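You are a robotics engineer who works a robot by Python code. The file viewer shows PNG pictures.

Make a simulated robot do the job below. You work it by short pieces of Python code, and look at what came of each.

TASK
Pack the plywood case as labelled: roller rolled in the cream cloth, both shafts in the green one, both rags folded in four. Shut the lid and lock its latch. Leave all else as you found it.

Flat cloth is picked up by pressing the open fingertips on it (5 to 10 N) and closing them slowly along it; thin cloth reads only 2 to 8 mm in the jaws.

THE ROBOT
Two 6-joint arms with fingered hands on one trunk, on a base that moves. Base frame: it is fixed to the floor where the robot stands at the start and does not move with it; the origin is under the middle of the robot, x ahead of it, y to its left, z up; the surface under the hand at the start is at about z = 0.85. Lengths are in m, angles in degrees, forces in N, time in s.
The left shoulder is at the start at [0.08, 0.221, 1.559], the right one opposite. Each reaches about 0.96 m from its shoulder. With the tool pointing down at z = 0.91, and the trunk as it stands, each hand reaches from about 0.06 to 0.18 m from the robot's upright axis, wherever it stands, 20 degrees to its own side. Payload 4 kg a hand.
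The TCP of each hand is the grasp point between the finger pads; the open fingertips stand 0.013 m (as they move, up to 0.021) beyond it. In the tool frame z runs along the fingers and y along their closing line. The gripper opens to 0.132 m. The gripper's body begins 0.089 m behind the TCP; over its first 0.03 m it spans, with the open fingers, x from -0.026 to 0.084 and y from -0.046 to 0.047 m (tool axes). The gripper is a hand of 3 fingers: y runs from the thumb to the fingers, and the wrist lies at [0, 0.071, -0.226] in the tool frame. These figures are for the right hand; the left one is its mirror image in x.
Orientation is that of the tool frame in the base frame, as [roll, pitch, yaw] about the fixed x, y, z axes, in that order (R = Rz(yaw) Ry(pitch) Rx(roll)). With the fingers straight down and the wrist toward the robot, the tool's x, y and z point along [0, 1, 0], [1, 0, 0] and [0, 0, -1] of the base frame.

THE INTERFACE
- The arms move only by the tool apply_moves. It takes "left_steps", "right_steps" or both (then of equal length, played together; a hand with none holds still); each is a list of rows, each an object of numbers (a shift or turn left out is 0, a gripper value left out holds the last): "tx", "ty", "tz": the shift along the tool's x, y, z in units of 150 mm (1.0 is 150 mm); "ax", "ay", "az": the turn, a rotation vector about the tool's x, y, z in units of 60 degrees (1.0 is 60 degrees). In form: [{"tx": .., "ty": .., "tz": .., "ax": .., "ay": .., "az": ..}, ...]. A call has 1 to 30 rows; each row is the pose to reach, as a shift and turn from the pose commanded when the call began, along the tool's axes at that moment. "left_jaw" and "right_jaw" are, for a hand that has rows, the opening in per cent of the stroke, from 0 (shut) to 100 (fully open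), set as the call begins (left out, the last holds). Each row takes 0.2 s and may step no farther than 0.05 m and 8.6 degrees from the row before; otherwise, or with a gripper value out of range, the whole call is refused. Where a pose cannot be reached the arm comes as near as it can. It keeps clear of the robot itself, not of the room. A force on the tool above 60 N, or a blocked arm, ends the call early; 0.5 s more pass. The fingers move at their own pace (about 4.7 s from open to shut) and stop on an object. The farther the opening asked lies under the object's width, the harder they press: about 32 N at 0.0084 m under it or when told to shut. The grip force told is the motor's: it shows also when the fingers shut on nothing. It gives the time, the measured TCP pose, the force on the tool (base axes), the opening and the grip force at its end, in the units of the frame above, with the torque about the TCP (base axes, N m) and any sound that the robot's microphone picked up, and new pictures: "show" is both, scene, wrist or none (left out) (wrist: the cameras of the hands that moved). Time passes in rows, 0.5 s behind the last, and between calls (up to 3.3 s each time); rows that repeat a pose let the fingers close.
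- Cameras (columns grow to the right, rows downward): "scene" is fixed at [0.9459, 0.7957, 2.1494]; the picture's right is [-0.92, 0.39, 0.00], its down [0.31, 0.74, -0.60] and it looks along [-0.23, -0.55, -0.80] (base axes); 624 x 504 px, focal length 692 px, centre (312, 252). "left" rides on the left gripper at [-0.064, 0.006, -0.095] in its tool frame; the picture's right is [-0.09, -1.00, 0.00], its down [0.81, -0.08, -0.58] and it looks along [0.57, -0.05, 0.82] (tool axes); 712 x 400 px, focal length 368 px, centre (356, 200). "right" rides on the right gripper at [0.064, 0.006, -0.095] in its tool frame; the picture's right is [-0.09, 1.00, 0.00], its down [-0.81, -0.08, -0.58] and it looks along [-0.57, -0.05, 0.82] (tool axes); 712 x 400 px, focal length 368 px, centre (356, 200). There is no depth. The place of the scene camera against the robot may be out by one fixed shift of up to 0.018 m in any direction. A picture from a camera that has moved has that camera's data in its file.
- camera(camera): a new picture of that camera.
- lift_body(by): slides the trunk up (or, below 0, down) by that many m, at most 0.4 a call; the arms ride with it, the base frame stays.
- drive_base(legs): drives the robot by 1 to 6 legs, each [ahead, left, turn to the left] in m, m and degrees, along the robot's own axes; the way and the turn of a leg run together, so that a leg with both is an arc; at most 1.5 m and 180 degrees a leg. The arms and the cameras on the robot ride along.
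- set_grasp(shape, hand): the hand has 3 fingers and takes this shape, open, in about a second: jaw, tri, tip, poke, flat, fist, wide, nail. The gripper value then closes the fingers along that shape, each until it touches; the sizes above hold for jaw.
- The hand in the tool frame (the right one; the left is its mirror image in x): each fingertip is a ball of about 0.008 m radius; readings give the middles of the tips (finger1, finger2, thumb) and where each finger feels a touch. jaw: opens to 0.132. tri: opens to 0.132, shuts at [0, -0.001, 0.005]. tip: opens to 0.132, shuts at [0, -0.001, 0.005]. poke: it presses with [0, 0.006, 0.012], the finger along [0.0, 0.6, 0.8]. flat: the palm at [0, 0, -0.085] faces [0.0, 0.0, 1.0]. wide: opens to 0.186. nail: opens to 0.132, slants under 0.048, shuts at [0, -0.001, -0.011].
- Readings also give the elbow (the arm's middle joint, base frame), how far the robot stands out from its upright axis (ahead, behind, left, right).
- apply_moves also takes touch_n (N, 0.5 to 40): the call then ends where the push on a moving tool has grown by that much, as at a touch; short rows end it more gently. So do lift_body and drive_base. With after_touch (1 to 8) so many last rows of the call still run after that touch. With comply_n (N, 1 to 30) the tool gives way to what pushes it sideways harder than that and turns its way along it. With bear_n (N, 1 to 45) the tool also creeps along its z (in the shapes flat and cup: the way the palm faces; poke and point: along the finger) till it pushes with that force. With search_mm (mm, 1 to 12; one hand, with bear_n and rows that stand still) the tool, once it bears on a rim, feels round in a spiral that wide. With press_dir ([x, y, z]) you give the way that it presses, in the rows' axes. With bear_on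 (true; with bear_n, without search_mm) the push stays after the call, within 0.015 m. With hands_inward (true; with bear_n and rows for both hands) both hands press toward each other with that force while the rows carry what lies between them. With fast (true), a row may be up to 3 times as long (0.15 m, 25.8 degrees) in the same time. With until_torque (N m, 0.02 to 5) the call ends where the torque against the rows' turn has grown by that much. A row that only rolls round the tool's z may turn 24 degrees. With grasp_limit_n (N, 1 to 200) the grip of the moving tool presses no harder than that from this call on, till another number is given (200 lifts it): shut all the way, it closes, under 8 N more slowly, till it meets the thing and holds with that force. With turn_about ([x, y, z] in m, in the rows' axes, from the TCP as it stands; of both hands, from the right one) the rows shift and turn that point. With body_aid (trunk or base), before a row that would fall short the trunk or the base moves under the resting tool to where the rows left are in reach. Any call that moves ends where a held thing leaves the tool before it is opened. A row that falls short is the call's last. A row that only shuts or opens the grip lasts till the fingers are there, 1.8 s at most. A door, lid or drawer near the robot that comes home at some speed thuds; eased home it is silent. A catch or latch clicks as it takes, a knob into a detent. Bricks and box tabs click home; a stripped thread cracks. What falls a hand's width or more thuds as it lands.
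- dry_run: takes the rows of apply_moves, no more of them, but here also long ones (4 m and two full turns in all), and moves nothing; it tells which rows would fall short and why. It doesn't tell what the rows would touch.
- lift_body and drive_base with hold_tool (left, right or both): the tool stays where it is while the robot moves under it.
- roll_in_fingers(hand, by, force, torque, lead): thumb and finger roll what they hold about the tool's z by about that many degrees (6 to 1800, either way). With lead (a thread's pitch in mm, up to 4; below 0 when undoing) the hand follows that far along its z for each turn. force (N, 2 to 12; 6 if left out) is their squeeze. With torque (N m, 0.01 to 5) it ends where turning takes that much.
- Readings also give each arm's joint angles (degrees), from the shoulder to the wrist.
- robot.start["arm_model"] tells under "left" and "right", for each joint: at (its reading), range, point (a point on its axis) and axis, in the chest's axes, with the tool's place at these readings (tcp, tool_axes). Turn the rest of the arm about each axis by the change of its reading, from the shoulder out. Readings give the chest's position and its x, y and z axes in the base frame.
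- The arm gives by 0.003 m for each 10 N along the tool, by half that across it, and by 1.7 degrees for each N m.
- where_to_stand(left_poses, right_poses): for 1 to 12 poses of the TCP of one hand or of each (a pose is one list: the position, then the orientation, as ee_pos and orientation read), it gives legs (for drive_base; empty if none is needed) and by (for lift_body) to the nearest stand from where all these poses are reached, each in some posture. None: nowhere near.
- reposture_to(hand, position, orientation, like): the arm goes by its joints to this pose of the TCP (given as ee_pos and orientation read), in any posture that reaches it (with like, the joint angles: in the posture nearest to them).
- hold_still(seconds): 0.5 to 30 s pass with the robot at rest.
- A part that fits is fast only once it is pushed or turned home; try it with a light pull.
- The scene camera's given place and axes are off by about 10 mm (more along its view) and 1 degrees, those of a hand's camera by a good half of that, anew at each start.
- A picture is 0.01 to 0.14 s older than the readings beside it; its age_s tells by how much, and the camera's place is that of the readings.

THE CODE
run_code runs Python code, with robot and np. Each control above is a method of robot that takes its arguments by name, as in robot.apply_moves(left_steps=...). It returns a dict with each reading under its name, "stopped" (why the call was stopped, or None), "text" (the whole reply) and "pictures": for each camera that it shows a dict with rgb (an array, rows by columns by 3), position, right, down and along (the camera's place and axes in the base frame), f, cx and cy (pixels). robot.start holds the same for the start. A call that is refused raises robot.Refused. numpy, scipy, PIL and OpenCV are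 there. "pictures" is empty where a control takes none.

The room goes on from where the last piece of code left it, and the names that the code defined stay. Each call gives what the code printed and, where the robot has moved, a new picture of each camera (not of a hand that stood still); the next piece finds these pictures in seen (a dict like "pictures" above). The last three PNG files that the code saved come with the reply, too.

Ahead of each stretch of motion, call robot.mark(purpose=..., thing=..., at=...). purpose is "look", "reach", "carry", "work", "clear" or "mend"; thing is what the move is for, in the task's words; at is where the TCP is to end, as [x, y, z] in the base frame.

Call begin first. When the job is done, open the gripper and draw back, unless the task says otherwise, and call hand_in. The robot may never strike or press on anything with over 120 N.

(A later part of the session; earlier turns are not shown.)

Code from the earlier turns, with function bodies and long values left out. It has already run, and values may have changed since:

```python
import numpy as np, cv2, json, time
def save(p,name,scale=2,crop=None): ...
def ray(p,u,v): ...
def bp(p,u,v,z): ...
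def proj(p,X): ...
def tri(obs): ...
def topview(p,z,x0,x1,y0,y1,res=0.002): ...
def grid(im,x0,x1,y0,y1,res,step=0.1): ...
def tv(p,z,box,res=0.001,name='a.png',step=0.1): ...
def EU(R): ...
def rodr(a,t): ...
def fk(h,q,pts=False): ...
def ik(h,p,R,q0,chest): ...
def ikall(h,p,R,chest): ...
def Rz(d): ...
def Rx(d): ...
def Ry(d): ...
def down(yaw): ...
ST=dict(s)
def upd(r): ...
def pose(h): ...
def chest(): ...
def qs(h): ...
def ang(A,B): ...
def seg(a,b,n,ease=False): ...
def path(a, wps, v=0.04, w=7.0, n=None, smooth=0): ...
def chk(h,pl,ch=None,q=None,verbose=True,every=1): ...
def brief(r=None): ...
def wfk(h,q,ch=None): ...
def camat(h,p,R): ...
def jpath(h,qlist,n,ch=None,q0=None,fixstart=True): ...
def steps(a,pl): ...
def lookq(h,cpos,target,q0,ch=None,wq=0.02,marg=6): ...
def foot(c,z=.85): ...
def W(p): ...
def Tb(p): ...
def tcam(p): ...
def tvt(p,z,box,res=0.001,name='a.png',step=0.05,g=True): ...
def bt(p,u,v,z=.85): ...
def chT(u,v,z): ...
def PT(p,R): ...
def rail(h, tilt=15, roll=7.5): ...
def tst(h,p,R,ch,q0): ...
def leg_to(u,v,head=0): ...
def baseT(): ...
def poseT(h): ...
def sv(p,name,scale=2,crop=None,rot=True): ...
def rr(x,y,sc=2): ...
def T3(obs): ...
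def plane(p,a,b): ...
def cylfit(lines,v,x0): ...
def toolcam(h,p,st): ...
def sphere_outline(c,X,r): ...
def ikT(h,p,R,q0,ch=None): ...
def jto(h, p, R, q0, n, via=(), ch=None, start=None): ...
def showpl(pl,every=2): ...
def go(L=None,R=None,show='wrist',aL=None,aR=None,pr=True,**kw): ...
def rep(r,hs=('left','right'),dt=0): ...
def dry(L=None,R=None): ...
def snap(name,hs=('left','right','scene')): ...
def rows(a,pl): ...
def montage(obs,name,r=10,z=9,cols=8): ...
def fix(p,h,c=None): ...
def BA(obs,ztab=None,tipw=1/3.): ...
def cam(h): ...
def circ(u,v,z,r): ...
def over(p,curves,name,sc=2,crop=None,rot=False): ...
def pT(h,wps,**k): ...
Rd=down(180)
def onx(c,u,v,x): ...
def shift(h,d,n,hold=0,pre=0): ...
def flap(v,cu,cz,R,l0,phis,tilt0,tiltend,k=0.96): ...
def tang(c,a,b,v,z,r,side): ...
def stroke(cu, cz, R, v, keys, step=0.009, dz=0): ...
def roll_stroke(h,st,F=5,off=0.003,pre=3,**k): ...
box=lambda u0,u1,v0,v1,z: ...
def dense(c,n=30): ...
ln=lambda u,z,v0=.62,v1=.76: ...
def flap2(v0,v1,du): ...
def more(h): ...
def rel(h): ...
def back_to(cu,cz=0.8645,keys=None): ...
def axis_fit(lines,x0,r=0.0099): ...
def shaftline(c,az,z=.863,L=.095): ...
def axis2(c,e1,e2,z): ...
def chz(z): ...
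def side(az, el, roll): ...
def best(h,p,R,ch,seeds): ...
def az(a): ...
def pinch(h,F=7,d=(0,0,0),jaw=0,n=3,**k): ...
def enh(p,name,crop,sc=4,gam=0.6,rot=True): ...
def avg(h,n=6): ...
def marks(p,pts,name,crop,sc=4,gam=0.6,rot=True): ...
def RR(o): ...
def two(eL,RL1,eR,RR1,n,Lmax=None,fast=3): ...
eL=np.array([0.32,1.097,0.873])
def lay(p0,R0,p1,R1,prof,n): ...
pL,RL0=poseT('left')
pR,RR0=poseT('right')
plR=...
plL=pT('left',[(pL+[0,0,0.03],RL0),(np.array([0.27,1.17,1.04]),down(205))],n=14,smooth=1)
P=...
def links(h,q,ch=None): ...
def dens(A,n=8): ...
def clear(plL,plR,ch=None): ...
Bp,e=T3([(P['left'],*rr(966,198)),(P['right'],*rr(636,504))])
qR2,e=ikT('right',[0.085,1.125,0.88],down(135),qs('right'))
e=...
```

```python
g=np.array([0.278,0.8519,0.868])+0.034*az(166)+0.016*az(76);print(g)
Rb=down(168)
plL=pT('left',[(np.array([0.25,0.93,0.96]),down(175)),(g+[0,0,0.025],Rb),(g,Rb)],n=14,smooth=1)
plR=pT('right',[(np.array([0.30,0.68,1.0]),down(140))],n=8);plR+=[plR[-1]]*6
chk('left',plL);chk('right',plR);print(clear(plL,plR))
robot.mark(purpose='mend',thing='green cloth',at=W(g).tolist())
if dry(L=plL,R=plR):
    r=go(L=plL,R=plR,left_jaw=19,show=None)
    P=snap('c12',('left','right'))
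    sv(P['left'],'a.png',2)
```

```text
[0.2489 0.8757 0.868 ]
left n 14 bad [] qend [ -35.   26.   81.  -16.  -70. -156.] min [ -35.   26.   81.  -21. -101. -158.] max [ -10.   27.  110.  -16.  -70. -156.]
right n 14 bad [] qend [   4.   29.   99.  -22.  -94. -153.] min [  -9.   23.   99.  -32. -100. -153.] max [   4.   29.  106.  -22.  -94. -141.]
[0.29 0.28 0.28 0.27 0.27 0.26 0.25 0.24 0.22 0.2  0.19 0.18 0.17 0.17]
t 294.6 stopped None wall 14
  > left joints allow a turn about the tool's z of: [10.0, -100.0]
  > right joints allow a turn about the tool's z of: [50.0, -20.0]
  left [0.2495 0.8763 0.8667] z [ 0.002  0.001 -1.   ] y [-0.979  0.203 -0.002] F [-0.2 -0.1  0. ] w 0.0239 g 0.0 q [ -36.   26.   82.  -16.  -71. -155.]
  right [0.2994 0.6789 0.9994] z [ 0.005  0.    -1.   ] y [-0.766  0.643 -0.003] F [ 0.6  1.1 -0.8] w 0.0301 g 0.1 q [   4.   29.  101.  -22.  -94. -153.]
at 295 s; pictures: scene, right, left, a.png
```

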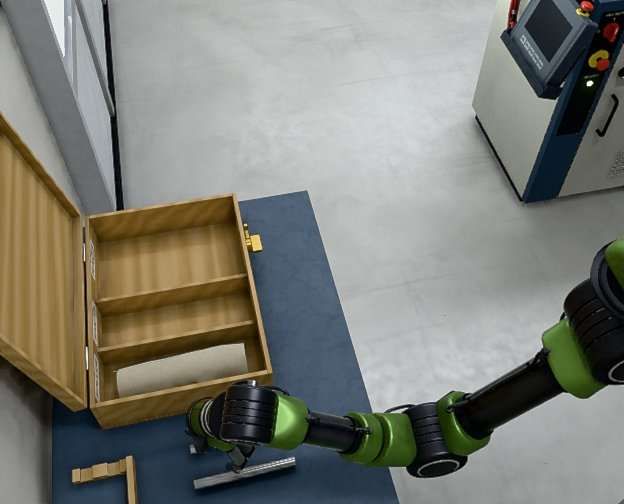

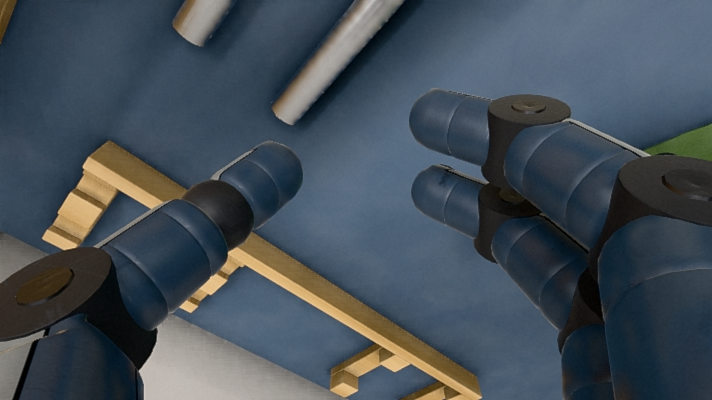

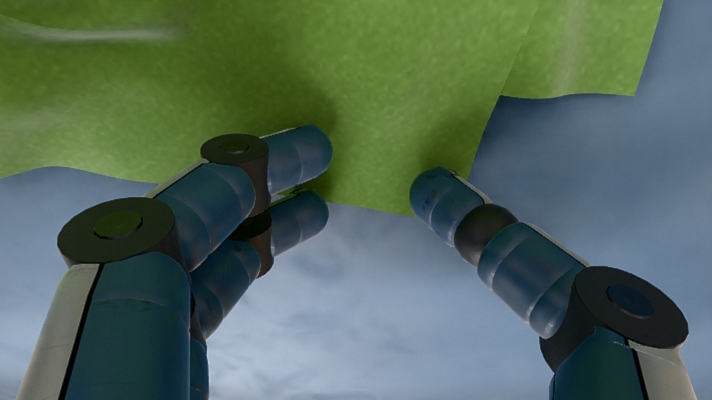

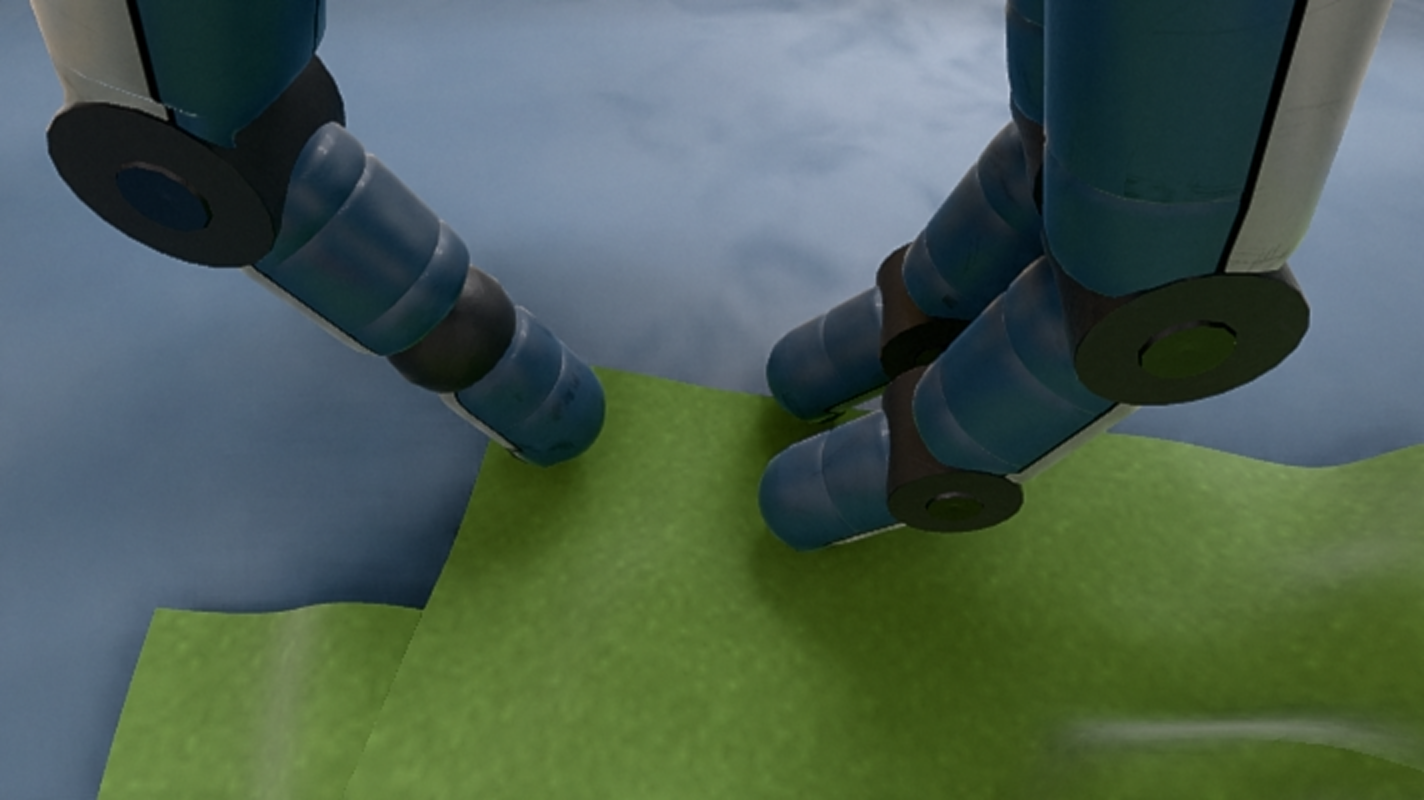

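```python
r=pinch('left',d=0.011*az(168),pr=False)
p,R=poseT('left');print(p,ST['left_gripper_width'])
e=np.array([0.090,1.092,0.885])
wp=[]
for t,h in [(0.06,0.022),(0.2,0.058),(0.4,0.085),(0.6,0.085),(0.8,0.058),(1,0.02)]:
    q=p+(e-p)*t;q[2]=p[2]+h;wp.append((q,down(168+14*t)))
plL=pT('left',wp,n=14,smooth=1)
plR=pT('right',[(np.array([0.30,0.78,1.0]),down(165))],n=9);plR=[pose('right')]*5+plR
chk('left',plL);chk('right',plR);print(clear(plL,plR))
robot.mark(purpose='mend',thing='green cloth',at=W(e).tolist())
if dry(L=plL,R=plR):
    r=go(L=plL,R=plR,right_jaw=55,show=None)
    P=snap('c13',('left','right'))
    sv(P['left'],'a.png',2);sv(P['right'],'b.png',2);tvt(P['right'],0.853,(0.0,0.45,0.75,1.25),0.0005,'c.png')
```

```text
[0.2401 0.8779 0.8655] 0.0
left n 14 bad [] qend [ -22.   -8.  128.  -16.  -83. -159.] min [ -35.   -8.   88.  -17.  -92. -160.] max [ -22.   23.  128.  -16.  -74. -156.]
right n 14 bad [] qend [  -5.   28.  102.  -12.  -92. -166.] min [  -5.   28.   99.  -22.  -94. -166.] max [   4.   29.  102.  -12.  -92. -153.]
[0.18 0.18 0.19 0.21 0.22 0.23 0.24 0.25 0.26 0.27 0.28 0.29 0.3  0.31]
t 301.4 stopped None wall 45
  > left joints allow a turn about the tool's z of: [10.0, -60.0]
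  > right joints allow a turn about the tool's z of: [60.0, 0.0]
  left [0.0892 1.0942 0.8843] z [-0.009  0.003 -1.   ] y [-1.    -0.03   0.009] F [-0.2 -1.   0.4] w 0.0 g 32.2 q [ -22.   -9.  129.  -16.  -84. -159.]
  right [0.3002 0.7804 1.0007] z [-0.003  0.003 -1.   ] y [-0.966  0.259  0.003] F [ 0.3  1.2 -0.7] w 0.0725 g 0.1 q [  -4.   27.  103.  -12.  -92. -166.]
at 301 s; pictures: scene, right, left, a.png, b.png, c.png
```

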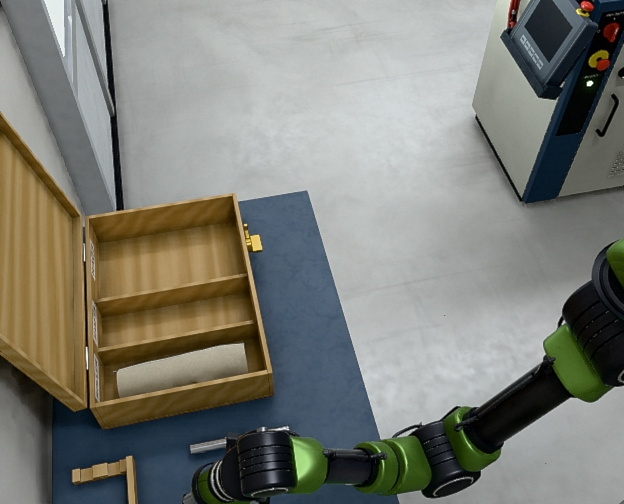

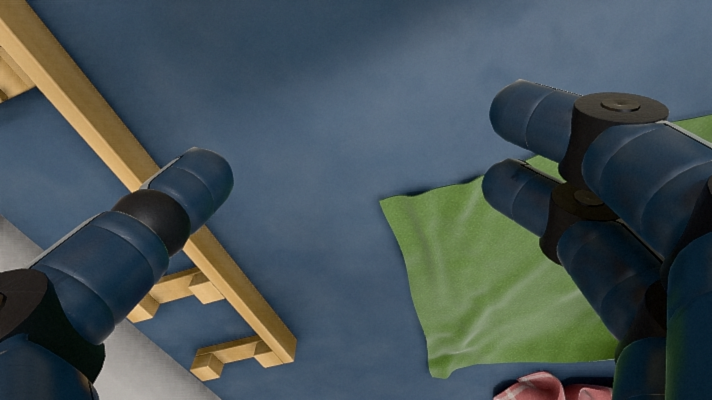

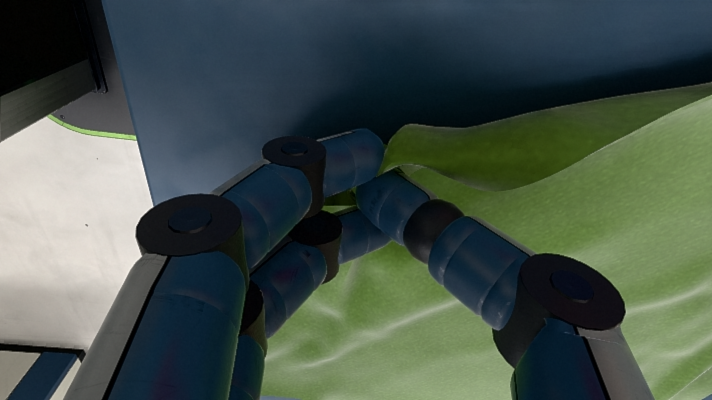

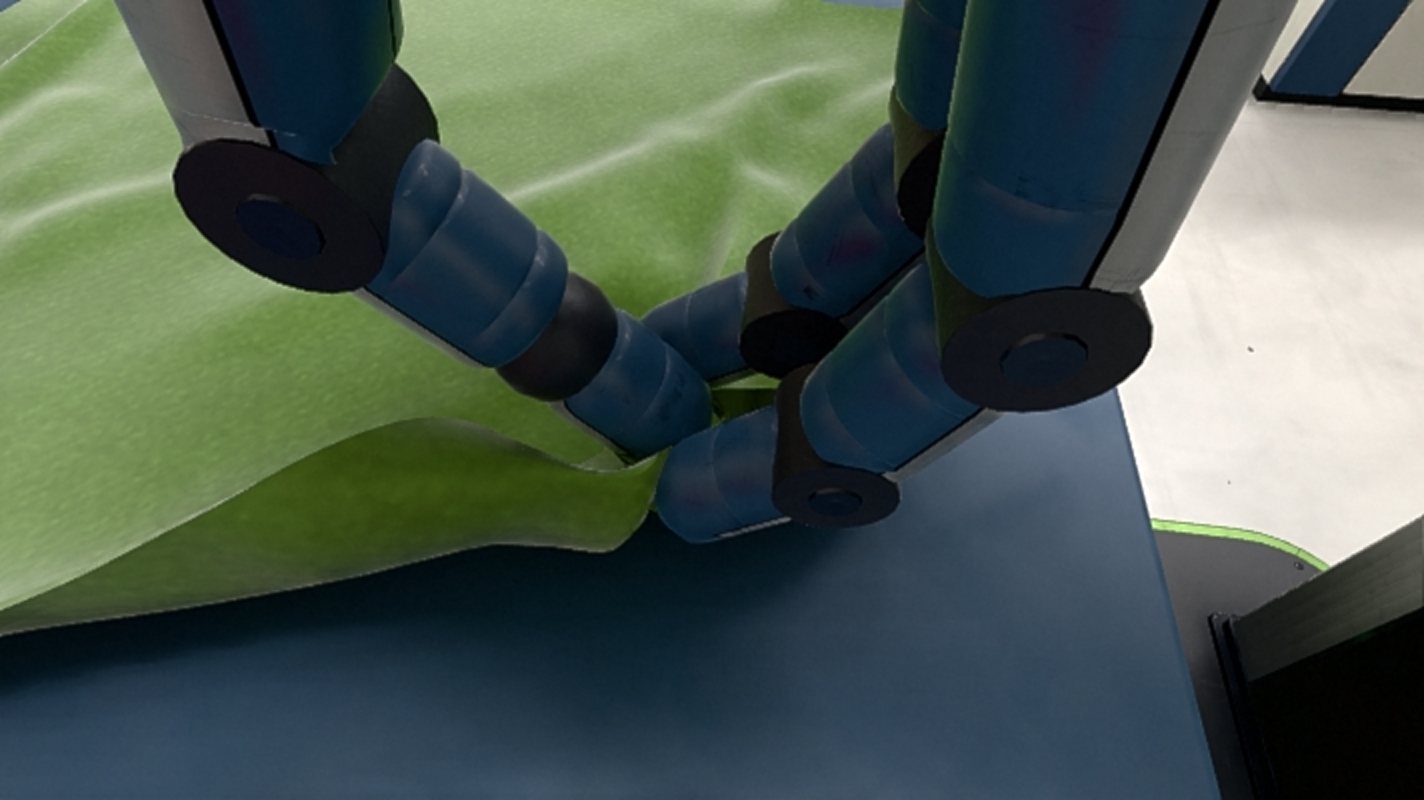

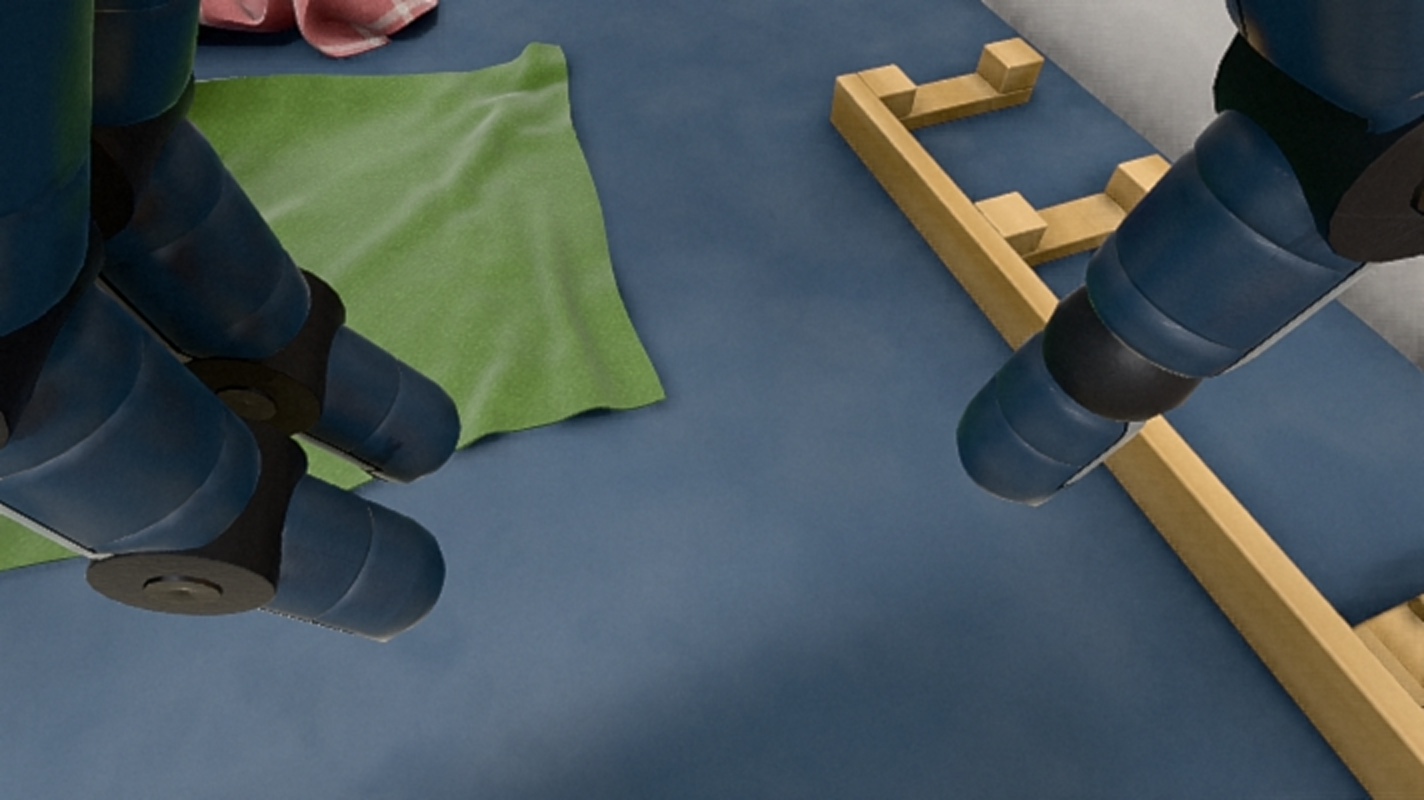

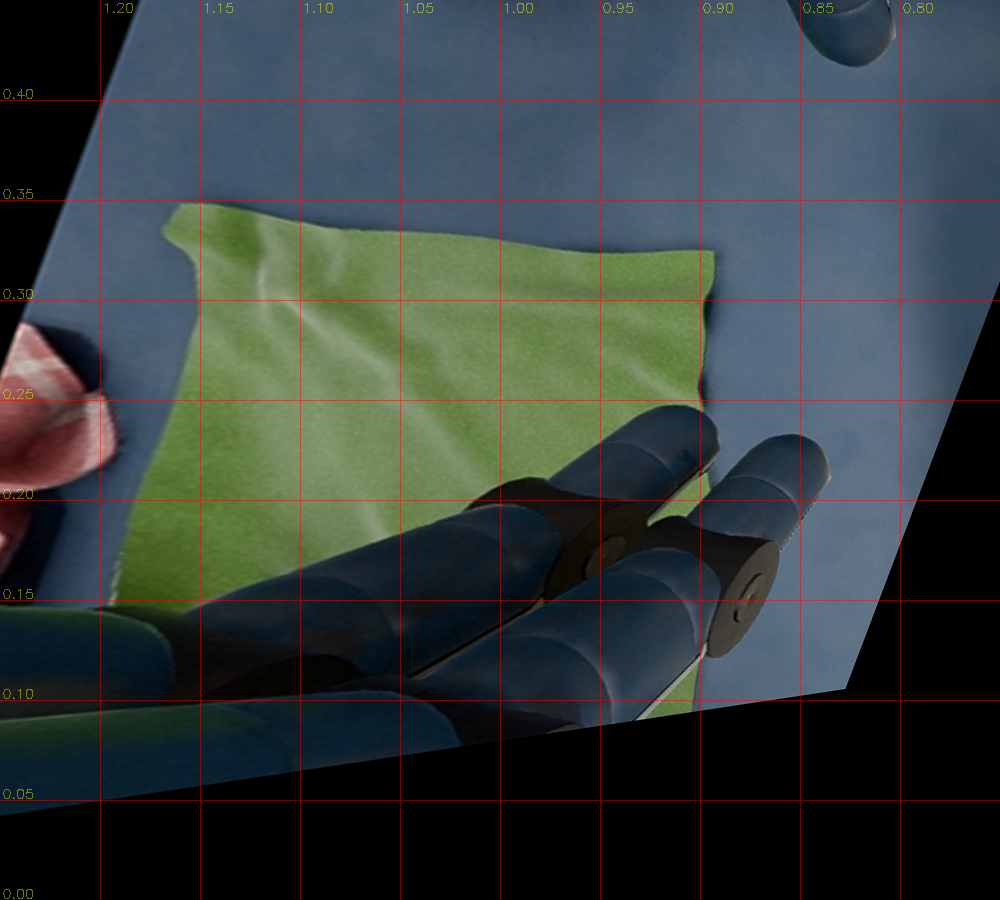

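```python
p,R=poseT('left')
r=go(L=pT('left',[(np.array([0.074,1.112,0.874]),down(184))],n=3),show=None,pr=False)
plL=pT('left',[(np.array([0.068,1.122,0.874]),down(185))],n=4)
plL+=path(plL[-1],[PT([0.056,1.15,0.885],down(188)),PT([0.08,1.19,0.95],down(192)),PT([0.16,1.17,1.05],down(195))],n=10,smooth=1)
plR=pT('right',[(np.array([0.275,0.68,0.96]),down(95))],n=14)
chk('left',plL);chk('right',plR)
robot.mark(purpose='mend',thing='green cloth',at=W([0.16,1.17,1.05]).tolist())
if dry(L=plL,R=plR):
    r=go(L=plL,R=plR,left_jaw=45,right_jaw=26,show=None)
    P=snap('c14')
    sv(P['left'],'a.png',2);save(P['right'],'b.png',2);tvt(P['left'],0.853,(0.0,0.45,0.75,1.25),0.0005,'c.png')
```

```text
left n 14 bad [] qend [  -8.   17.  132.  -16. -111. -167.] min [ -20.  -15.  130.  -16. -111. -167.] max [  -7.   17.  139.  -12.  -81. -158.]
right n 14 bad [] qend [   1.   30.   91.  -43. -109. -116.] min [  -4.   27.   91.  -43. -109. -162.] max [   1.   30.  102.  -15.  -92. -116.]
t 306.6 stopped None wall 19
  > left joints allow a turn about the tool's z of: [0.0, -20.0]
  > right joints allow a turn about the tool's z of: [10.0, -60.0]
  left [0.1587 1.1696 1.0508] z [-0.001 -0.004 -1.   ] y [-0.966 -0.259  0.002] F [-0.2 -0.1 -0.4] w 0.0595 g 0.1 q [  -8.   16.  134.  -16. -112. -167.]
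  right [0.2746 0.6796 0.9595] z [-0.002 -0.002 -1.   ] y [-0.089  0.996 -0.002] F [-0.2  0.8 -0.2] w 0.035 g 0.0 q [   1.   29.   93.  -43. -110. -116.]
at 307 s; pictures: scene, right, left, a.png, b.png, c.png
```

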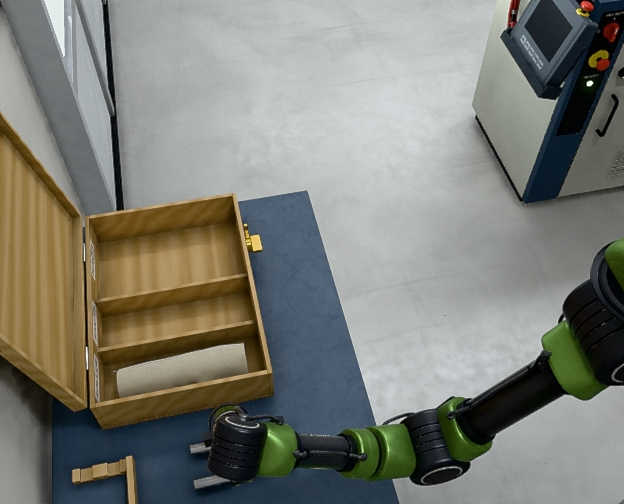

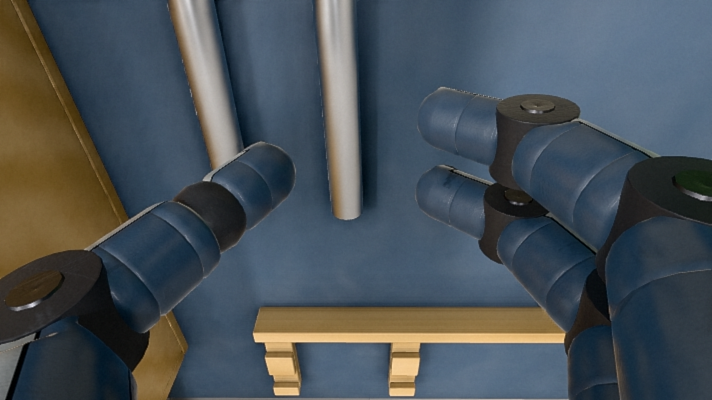

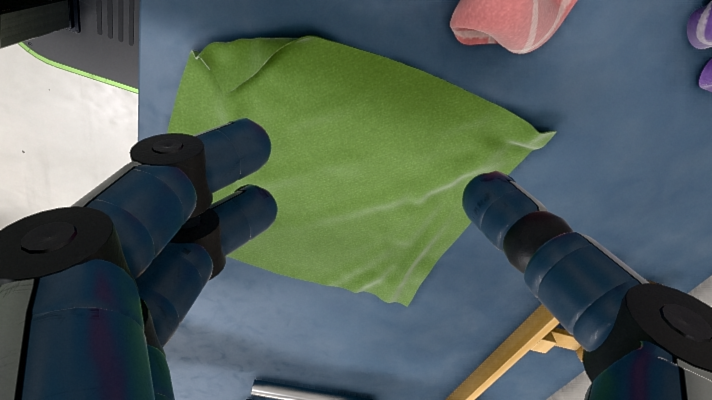

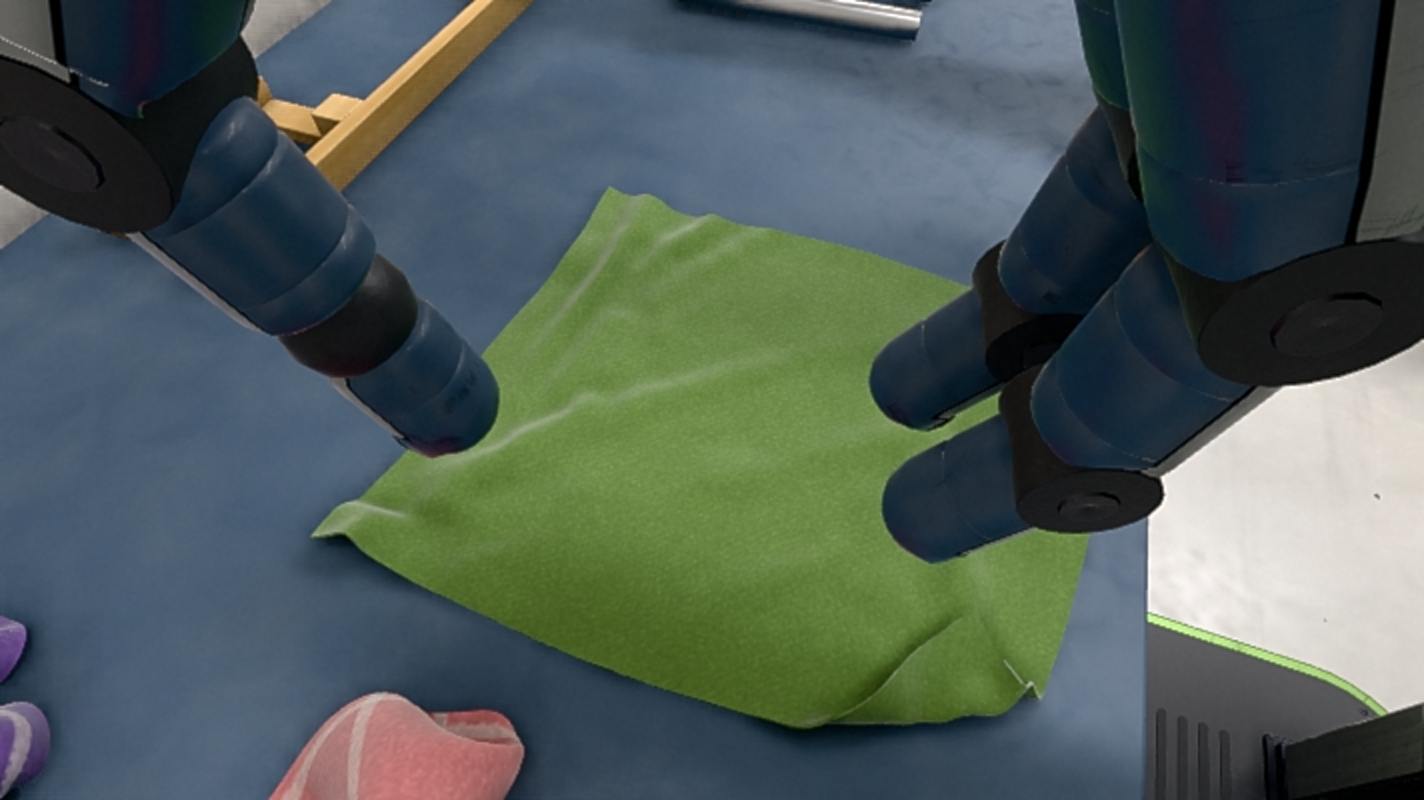

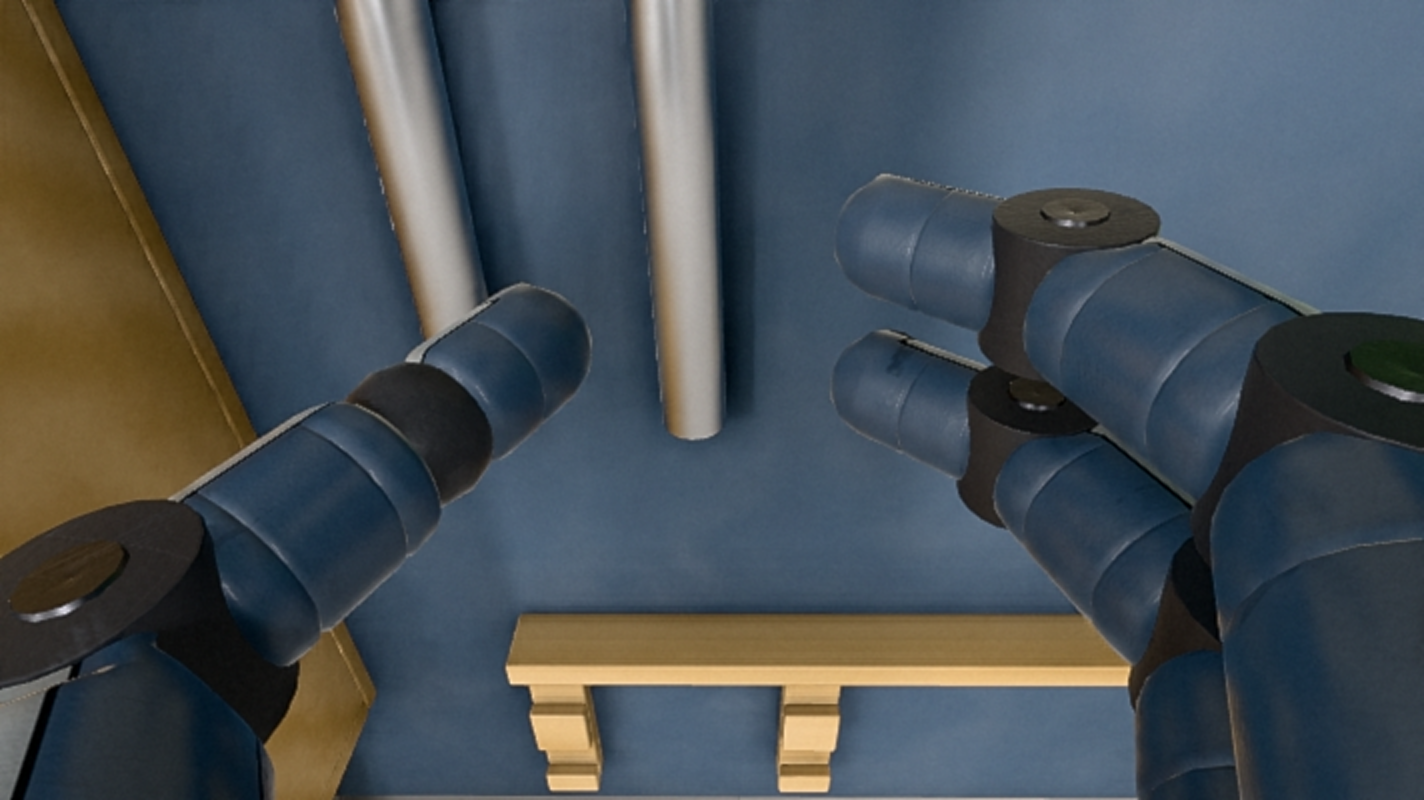

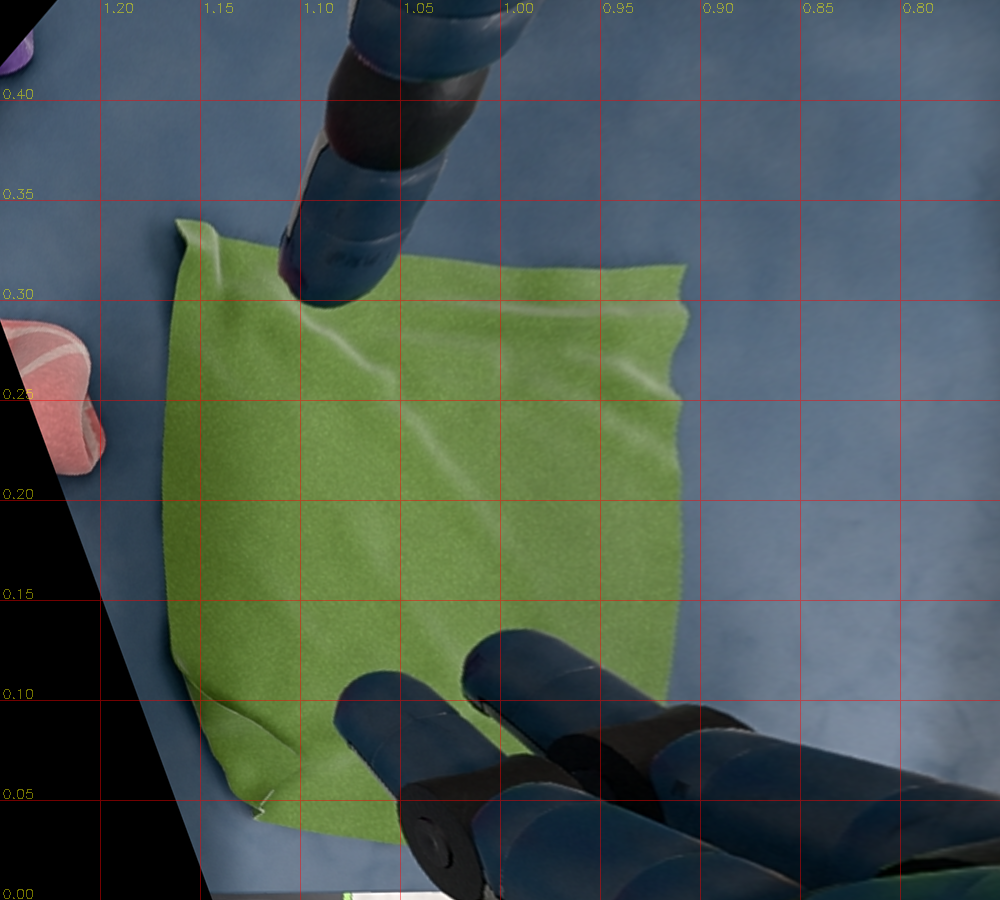

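```python
c=P['right']
for a in [((632,0),(712,0)),((662,400),(724,400)),((336,0),(432,0)),((412,300),(486,290))]:
    print([bt(c,x/2,y/2,0.86) for x,y in a],bt(c,(a[0][0]+a[1][0])/4,(a[0][1]+a[1][1])/4,0.86))
print('far end top',bt(c,693/2,438/2,0.8699))
c=P['left']
print([bt(c,*rr(x,y),0.853) for x,y in [(1042,697),(1085,545),(610,187),(963,288),(312,537),(800,725),(960,618)]])
print([bt(c,*rr(x,y),0.86) for x,y in [(918,22),(690,-2)]])
```

```text
[array([0.2444, 0.6605, 0.86  ]), array([0.2446, 0.6784, 0.86  ])] [0.2445 0.6695 0.86  ]
[array([0.3543, 0.6616, 0.86  ]), array([0.3544, 0.6808, 0.86  ])] [0.3544 0.6712 0.86  ]
[array([0.2436, 0.5941, 0.86  ]), array([0.2439, 0.6157, 0.86  ])] [0.2438 0.6049 0.86  ]
[array([0.319 , 0.5924, 0.86  ]), array([0.316, 0.614, 0.86 ])] [0.3175 0.6033 0.86  ]
far end top [0.3615 0.6713 0.8699]
[array([0.0406, 1.1221, 0.853 ]), array([0.0297, 1.0526, 0.853 ]), array([0.3181, 0.907 , 0.853 ]), array([0.102, 0.919, 0.853]), array([0.3406, 1.1622, 0.853 ]), array([0.1233, 1.1628, 0.853 ]), array([0.0744, 1.1024, 0.853 ])]
[array([0.1775, 0.6627, 0.86  ]), array([0.3505, 0.6868, 0.86  ])]
at 307 s; pictures: none, as the robot has not moved
```

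```python
g=np.array([0.270,0.670,0.8648])
plR=pT('right',[(g+[0,0,0.03],down(91)),(g,down(91))],n=7,smooth=1)
robot.mark(purpose='reach',thing='second shaft',at=W(g).tolist())
if dry(R=plR):
    r=go(R=plR,right_jaw=22,show=None)
    r=go(R=[pose('right')]*3,right_jaw=2,show=None)
    e=np.array([0.168,1.04,0.876])
    plR=pT('right',[(g+[0,0.005,0.04],down(93)),(np.array([0.23,0.85,0.95]),down(135)),(e+[0,-0.03,0.05],down(176)),(e,Rd)],n=20,smooth=2)
    plL=pT('left',[(np.array([0.20,1.36,1.07]),down(215))],n=10);plL+=[plL[-1]]*10
    chk('left',plL);chk('right',plR);print(clear(plL,plR),steps(pose('right'),plR))
    robot.mark(purpose='carry',thing='second shaft',at=W(e-[0,0,0.01]).tolist())
    if 0.013<ST['right_gripper_width']<0.021 and dry(L=plL,R=plR):
        r=go(L=plL,R=plR,show=None)
        P=snap('c15',('left','right'))
        sv(P['left'],'a.png',2);sv(P['right'],'b.png',2);tvt(P['right'],0.853,(0.0,0.45,0.85,1.25),0.0005,'c.png')
```

```text
t 308.4 stopped None wall 3
  > right joints allow a turn about the tool's z of: [20.0, -70.0]
  right [0.27   0.6695 0.8649] z [-0.002 -0.    -1.   ] y [-0.016  1.    -0.   ] F [-0.5  0.4 -0.5] w 0.0285 g 0.1 q [   2.   24.   84.  -41. -102. -104.]
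t 310.7 stopped None wall 5
  > left_mean force: [-0.39, -0.18, -0.39]
  > right_mean force: [-0.08, 0.39, -0.12]
  > right_touch: [[0.0113, 0.0112, 0.0052], [-0.0121, 0.0106, 0.0048], [0.0008, -0.0076, 0.0028]]
  > right joints allow a turn about the tool's z of: [20.0, -70.0]
  right [0.2702 0.6702 0.8644] z [-0.002 -0.    -1.   ] y [-0.016  1.    -0.   ] F [-0.3  0.  -0.1] w 0.0164 g 32.2 q [   2.   24.   84.  -41. -102. -104.]
left n 20 bad [] qend [  17.   26.  122.  -13. -109. -169.] min [  -5.   17.  122.  -15. -111. -169.] max [  17.   26.  132.  -13. -109. -168.]
right n 20 bad [] qend [ -38.   14.  101.  -23.  -82. -146.] min [ -38.   14.   86.  -41. -104. -148.] max [   1.   25.  109.  -23.  -82. -107.]
[0.43 0.43 0.44 0.43 0.43 0.43 0.43 0.42 0.42 0.41 0.39 0.38 0.36 0.34 0.33 0.31 0.3  0.28 0.27 0.26] (np.float64(0.0277), np.float64(5.02))
t 315.9 stopped None wall 13
  > right_touch: [[0.011, 0.0115, 0.005], [-0.0118, 0.011, 0.0055], [-0.0002, -0.009, 0.0034]]
  > left joints allow a turn about the tool's z of: [0.0, -30.0]
  > right joints allow a turn about the tool's z of: [60.0, -20.0]
  left [0.1996 1.3607 1.071 ] z [ 0.001  0.001 -1.   ] y [-0.819 -0.574 -0.002] F [-0.7  0.1 -0.5] w 0.0595 g 0.1 q [  17.   26.  123.  -13. -109. -170.]
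  right [0.168  1.0396 0.8764] z [ 0.003 -0.    -1.   ] y [-1.     0.003 -0.003] F [-0.1  1.2 -5.6] w 0.0167 g 32.2 q [ -38.   13.  102.  -24.  -82. -146.]
at 316 s; pictures: scene, right, left, a.png, b.png, c.png
```

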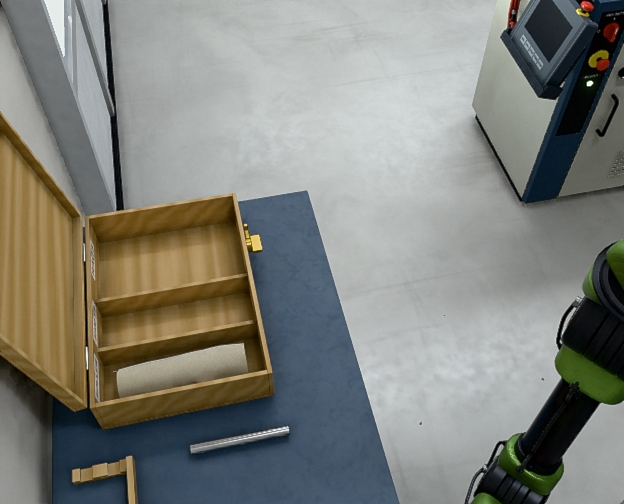

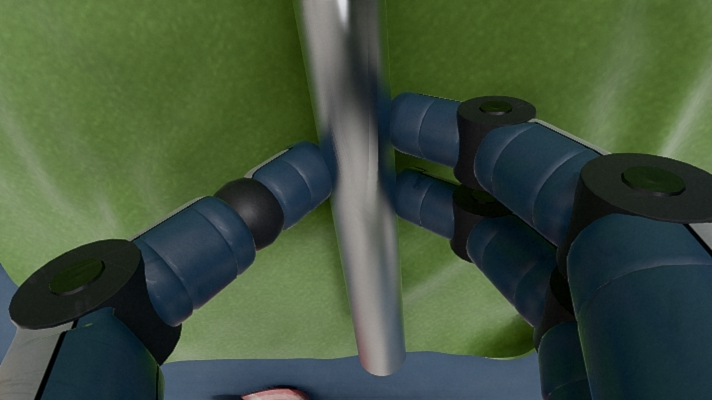

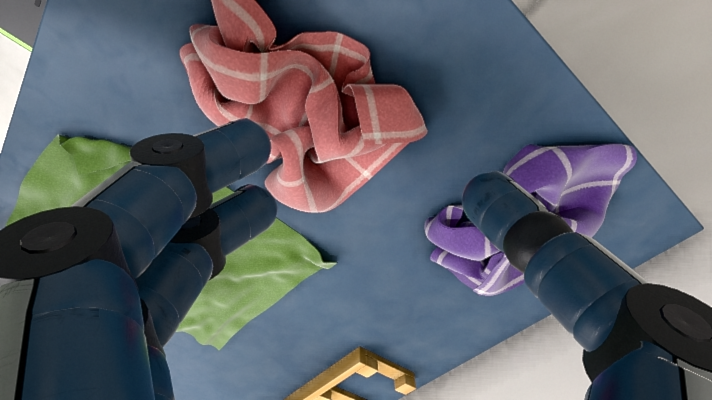

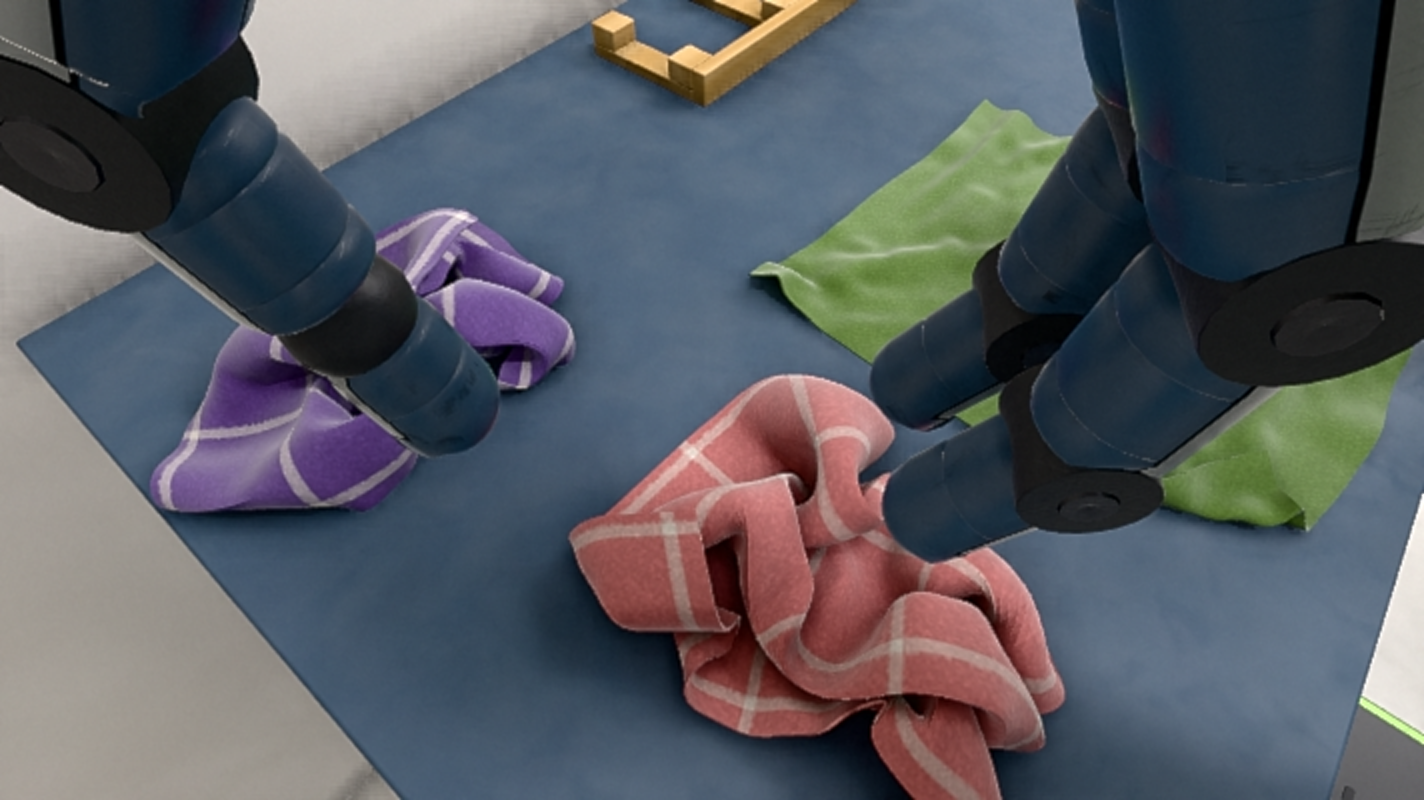

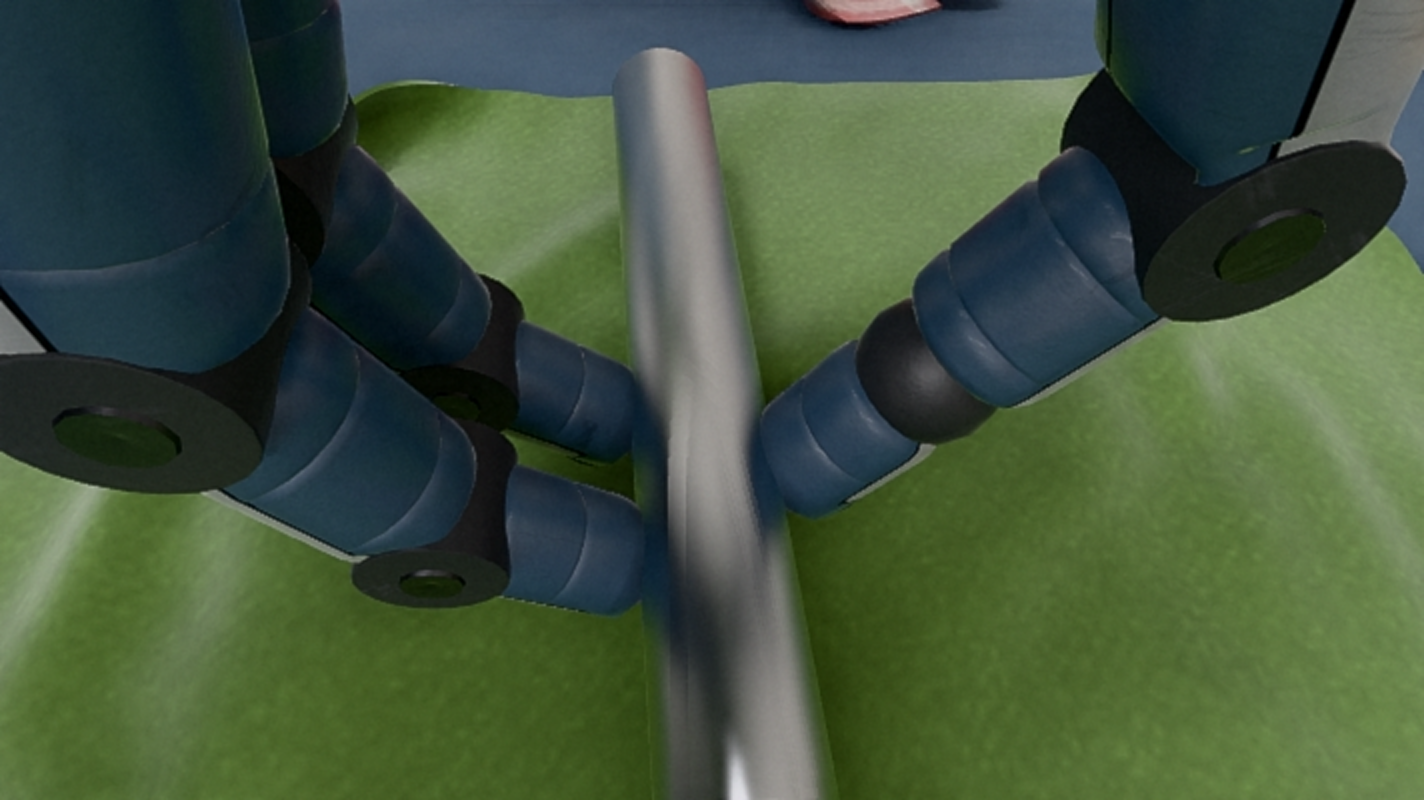

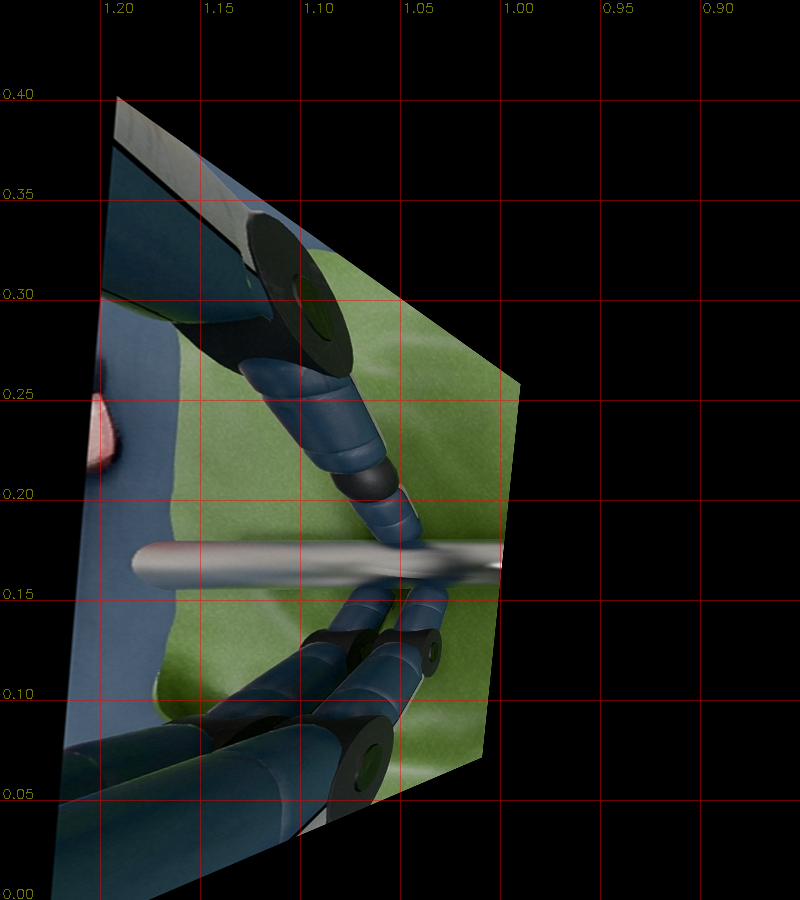

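```python
print(bt(P['right'],*rr(658,48),0.8764-0.005+0.0099))
pl=pT('right',[(np.array([0.168,1.036,0.871]),Rd)],n=1);pl+=path(pl[-1],[PT([0.168,1.036,0.862],Rd)],n=4)
r=go(R=pl,touch_n=4,show=None)
r=go(R=[pose('right')]*2,right_jaw=20,show=None,pr=False)
p,R=poseT('right');g=np.array([0.270,0.604,0.8648])
plR=pT('right',[(p+[0,0,0.03],Rd)],n=2)
plR+=path(plR[-1],[PT(p+[0.01,-0.05,0.075],down(170)),PT([0.24,0.75,0.97],down(115)),PT(g+[0,0.008,0.07],down(90))],n=16,smooth=2)
chk('right',plR);print(steps(pose('right'),plR))
robot.mark(purpose='reach',thing='first shaft',at=W(g).tolist())
if dry(R=plR):
    r=go(R=plR,show=None)
    P=snap('c16')
    sv(P['left'],'a.png',2);save(P['right'],'b.png',2)
```

```text
[0.1664 1.1336 0.8813]
t 317.8 stopped stopped in row 5 (right hand): the force on the tool changed by as much as was asked; the commanded pose now lies on the row's line, as far along as the tool got wall 11
  > right_touch: [[0.0114, 0.0109, 0.0048], [-0.0119, 0.0108, 0.0056], [-0.0003, -0.0085, 0.0028]]
  > right joints allow a turn about the tool's z of: [60.0, -20.0]
  > stopped in row 5 (right hand): the force on the tool changed by as much as was asked; the commanded pose now lies on the row's line, as far along as the tool got
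  right [0.1681 1.036  0.8649] z [ 0.    -0.002 -1.   ] y [-1.    -0.005  0.   ] F [ 0.6 -0.3 -2.9] w 0.0164 g 32.0 q [ -38.   12.  101.  -23.  -80. -146.]
right n 18 bad [] qend [   8.   29.   88.  -41. -105. -114.] min [ -38.   13.   88.  -41. -107. -148.] max [   8.   29.  111.  -23.  -82. -114.]
(np.float64(0.033), np.float64(5.77))
t 323.6 stopped None wall 13
  > right joints allow a turn about the tool's z of: [10.0, -60.0]
  right [0.2702 0.6112 0.9337] z [-0.003 -0.003 -1.   ] y [-0.     1.    -0.003] F [-0.3 -1.3  0.6] w 0.0276 g 0.1 q [   8.   28.   89.  -41. -105. -115.]
at 324 s; pictures: scene, right, a.png, b.png
```

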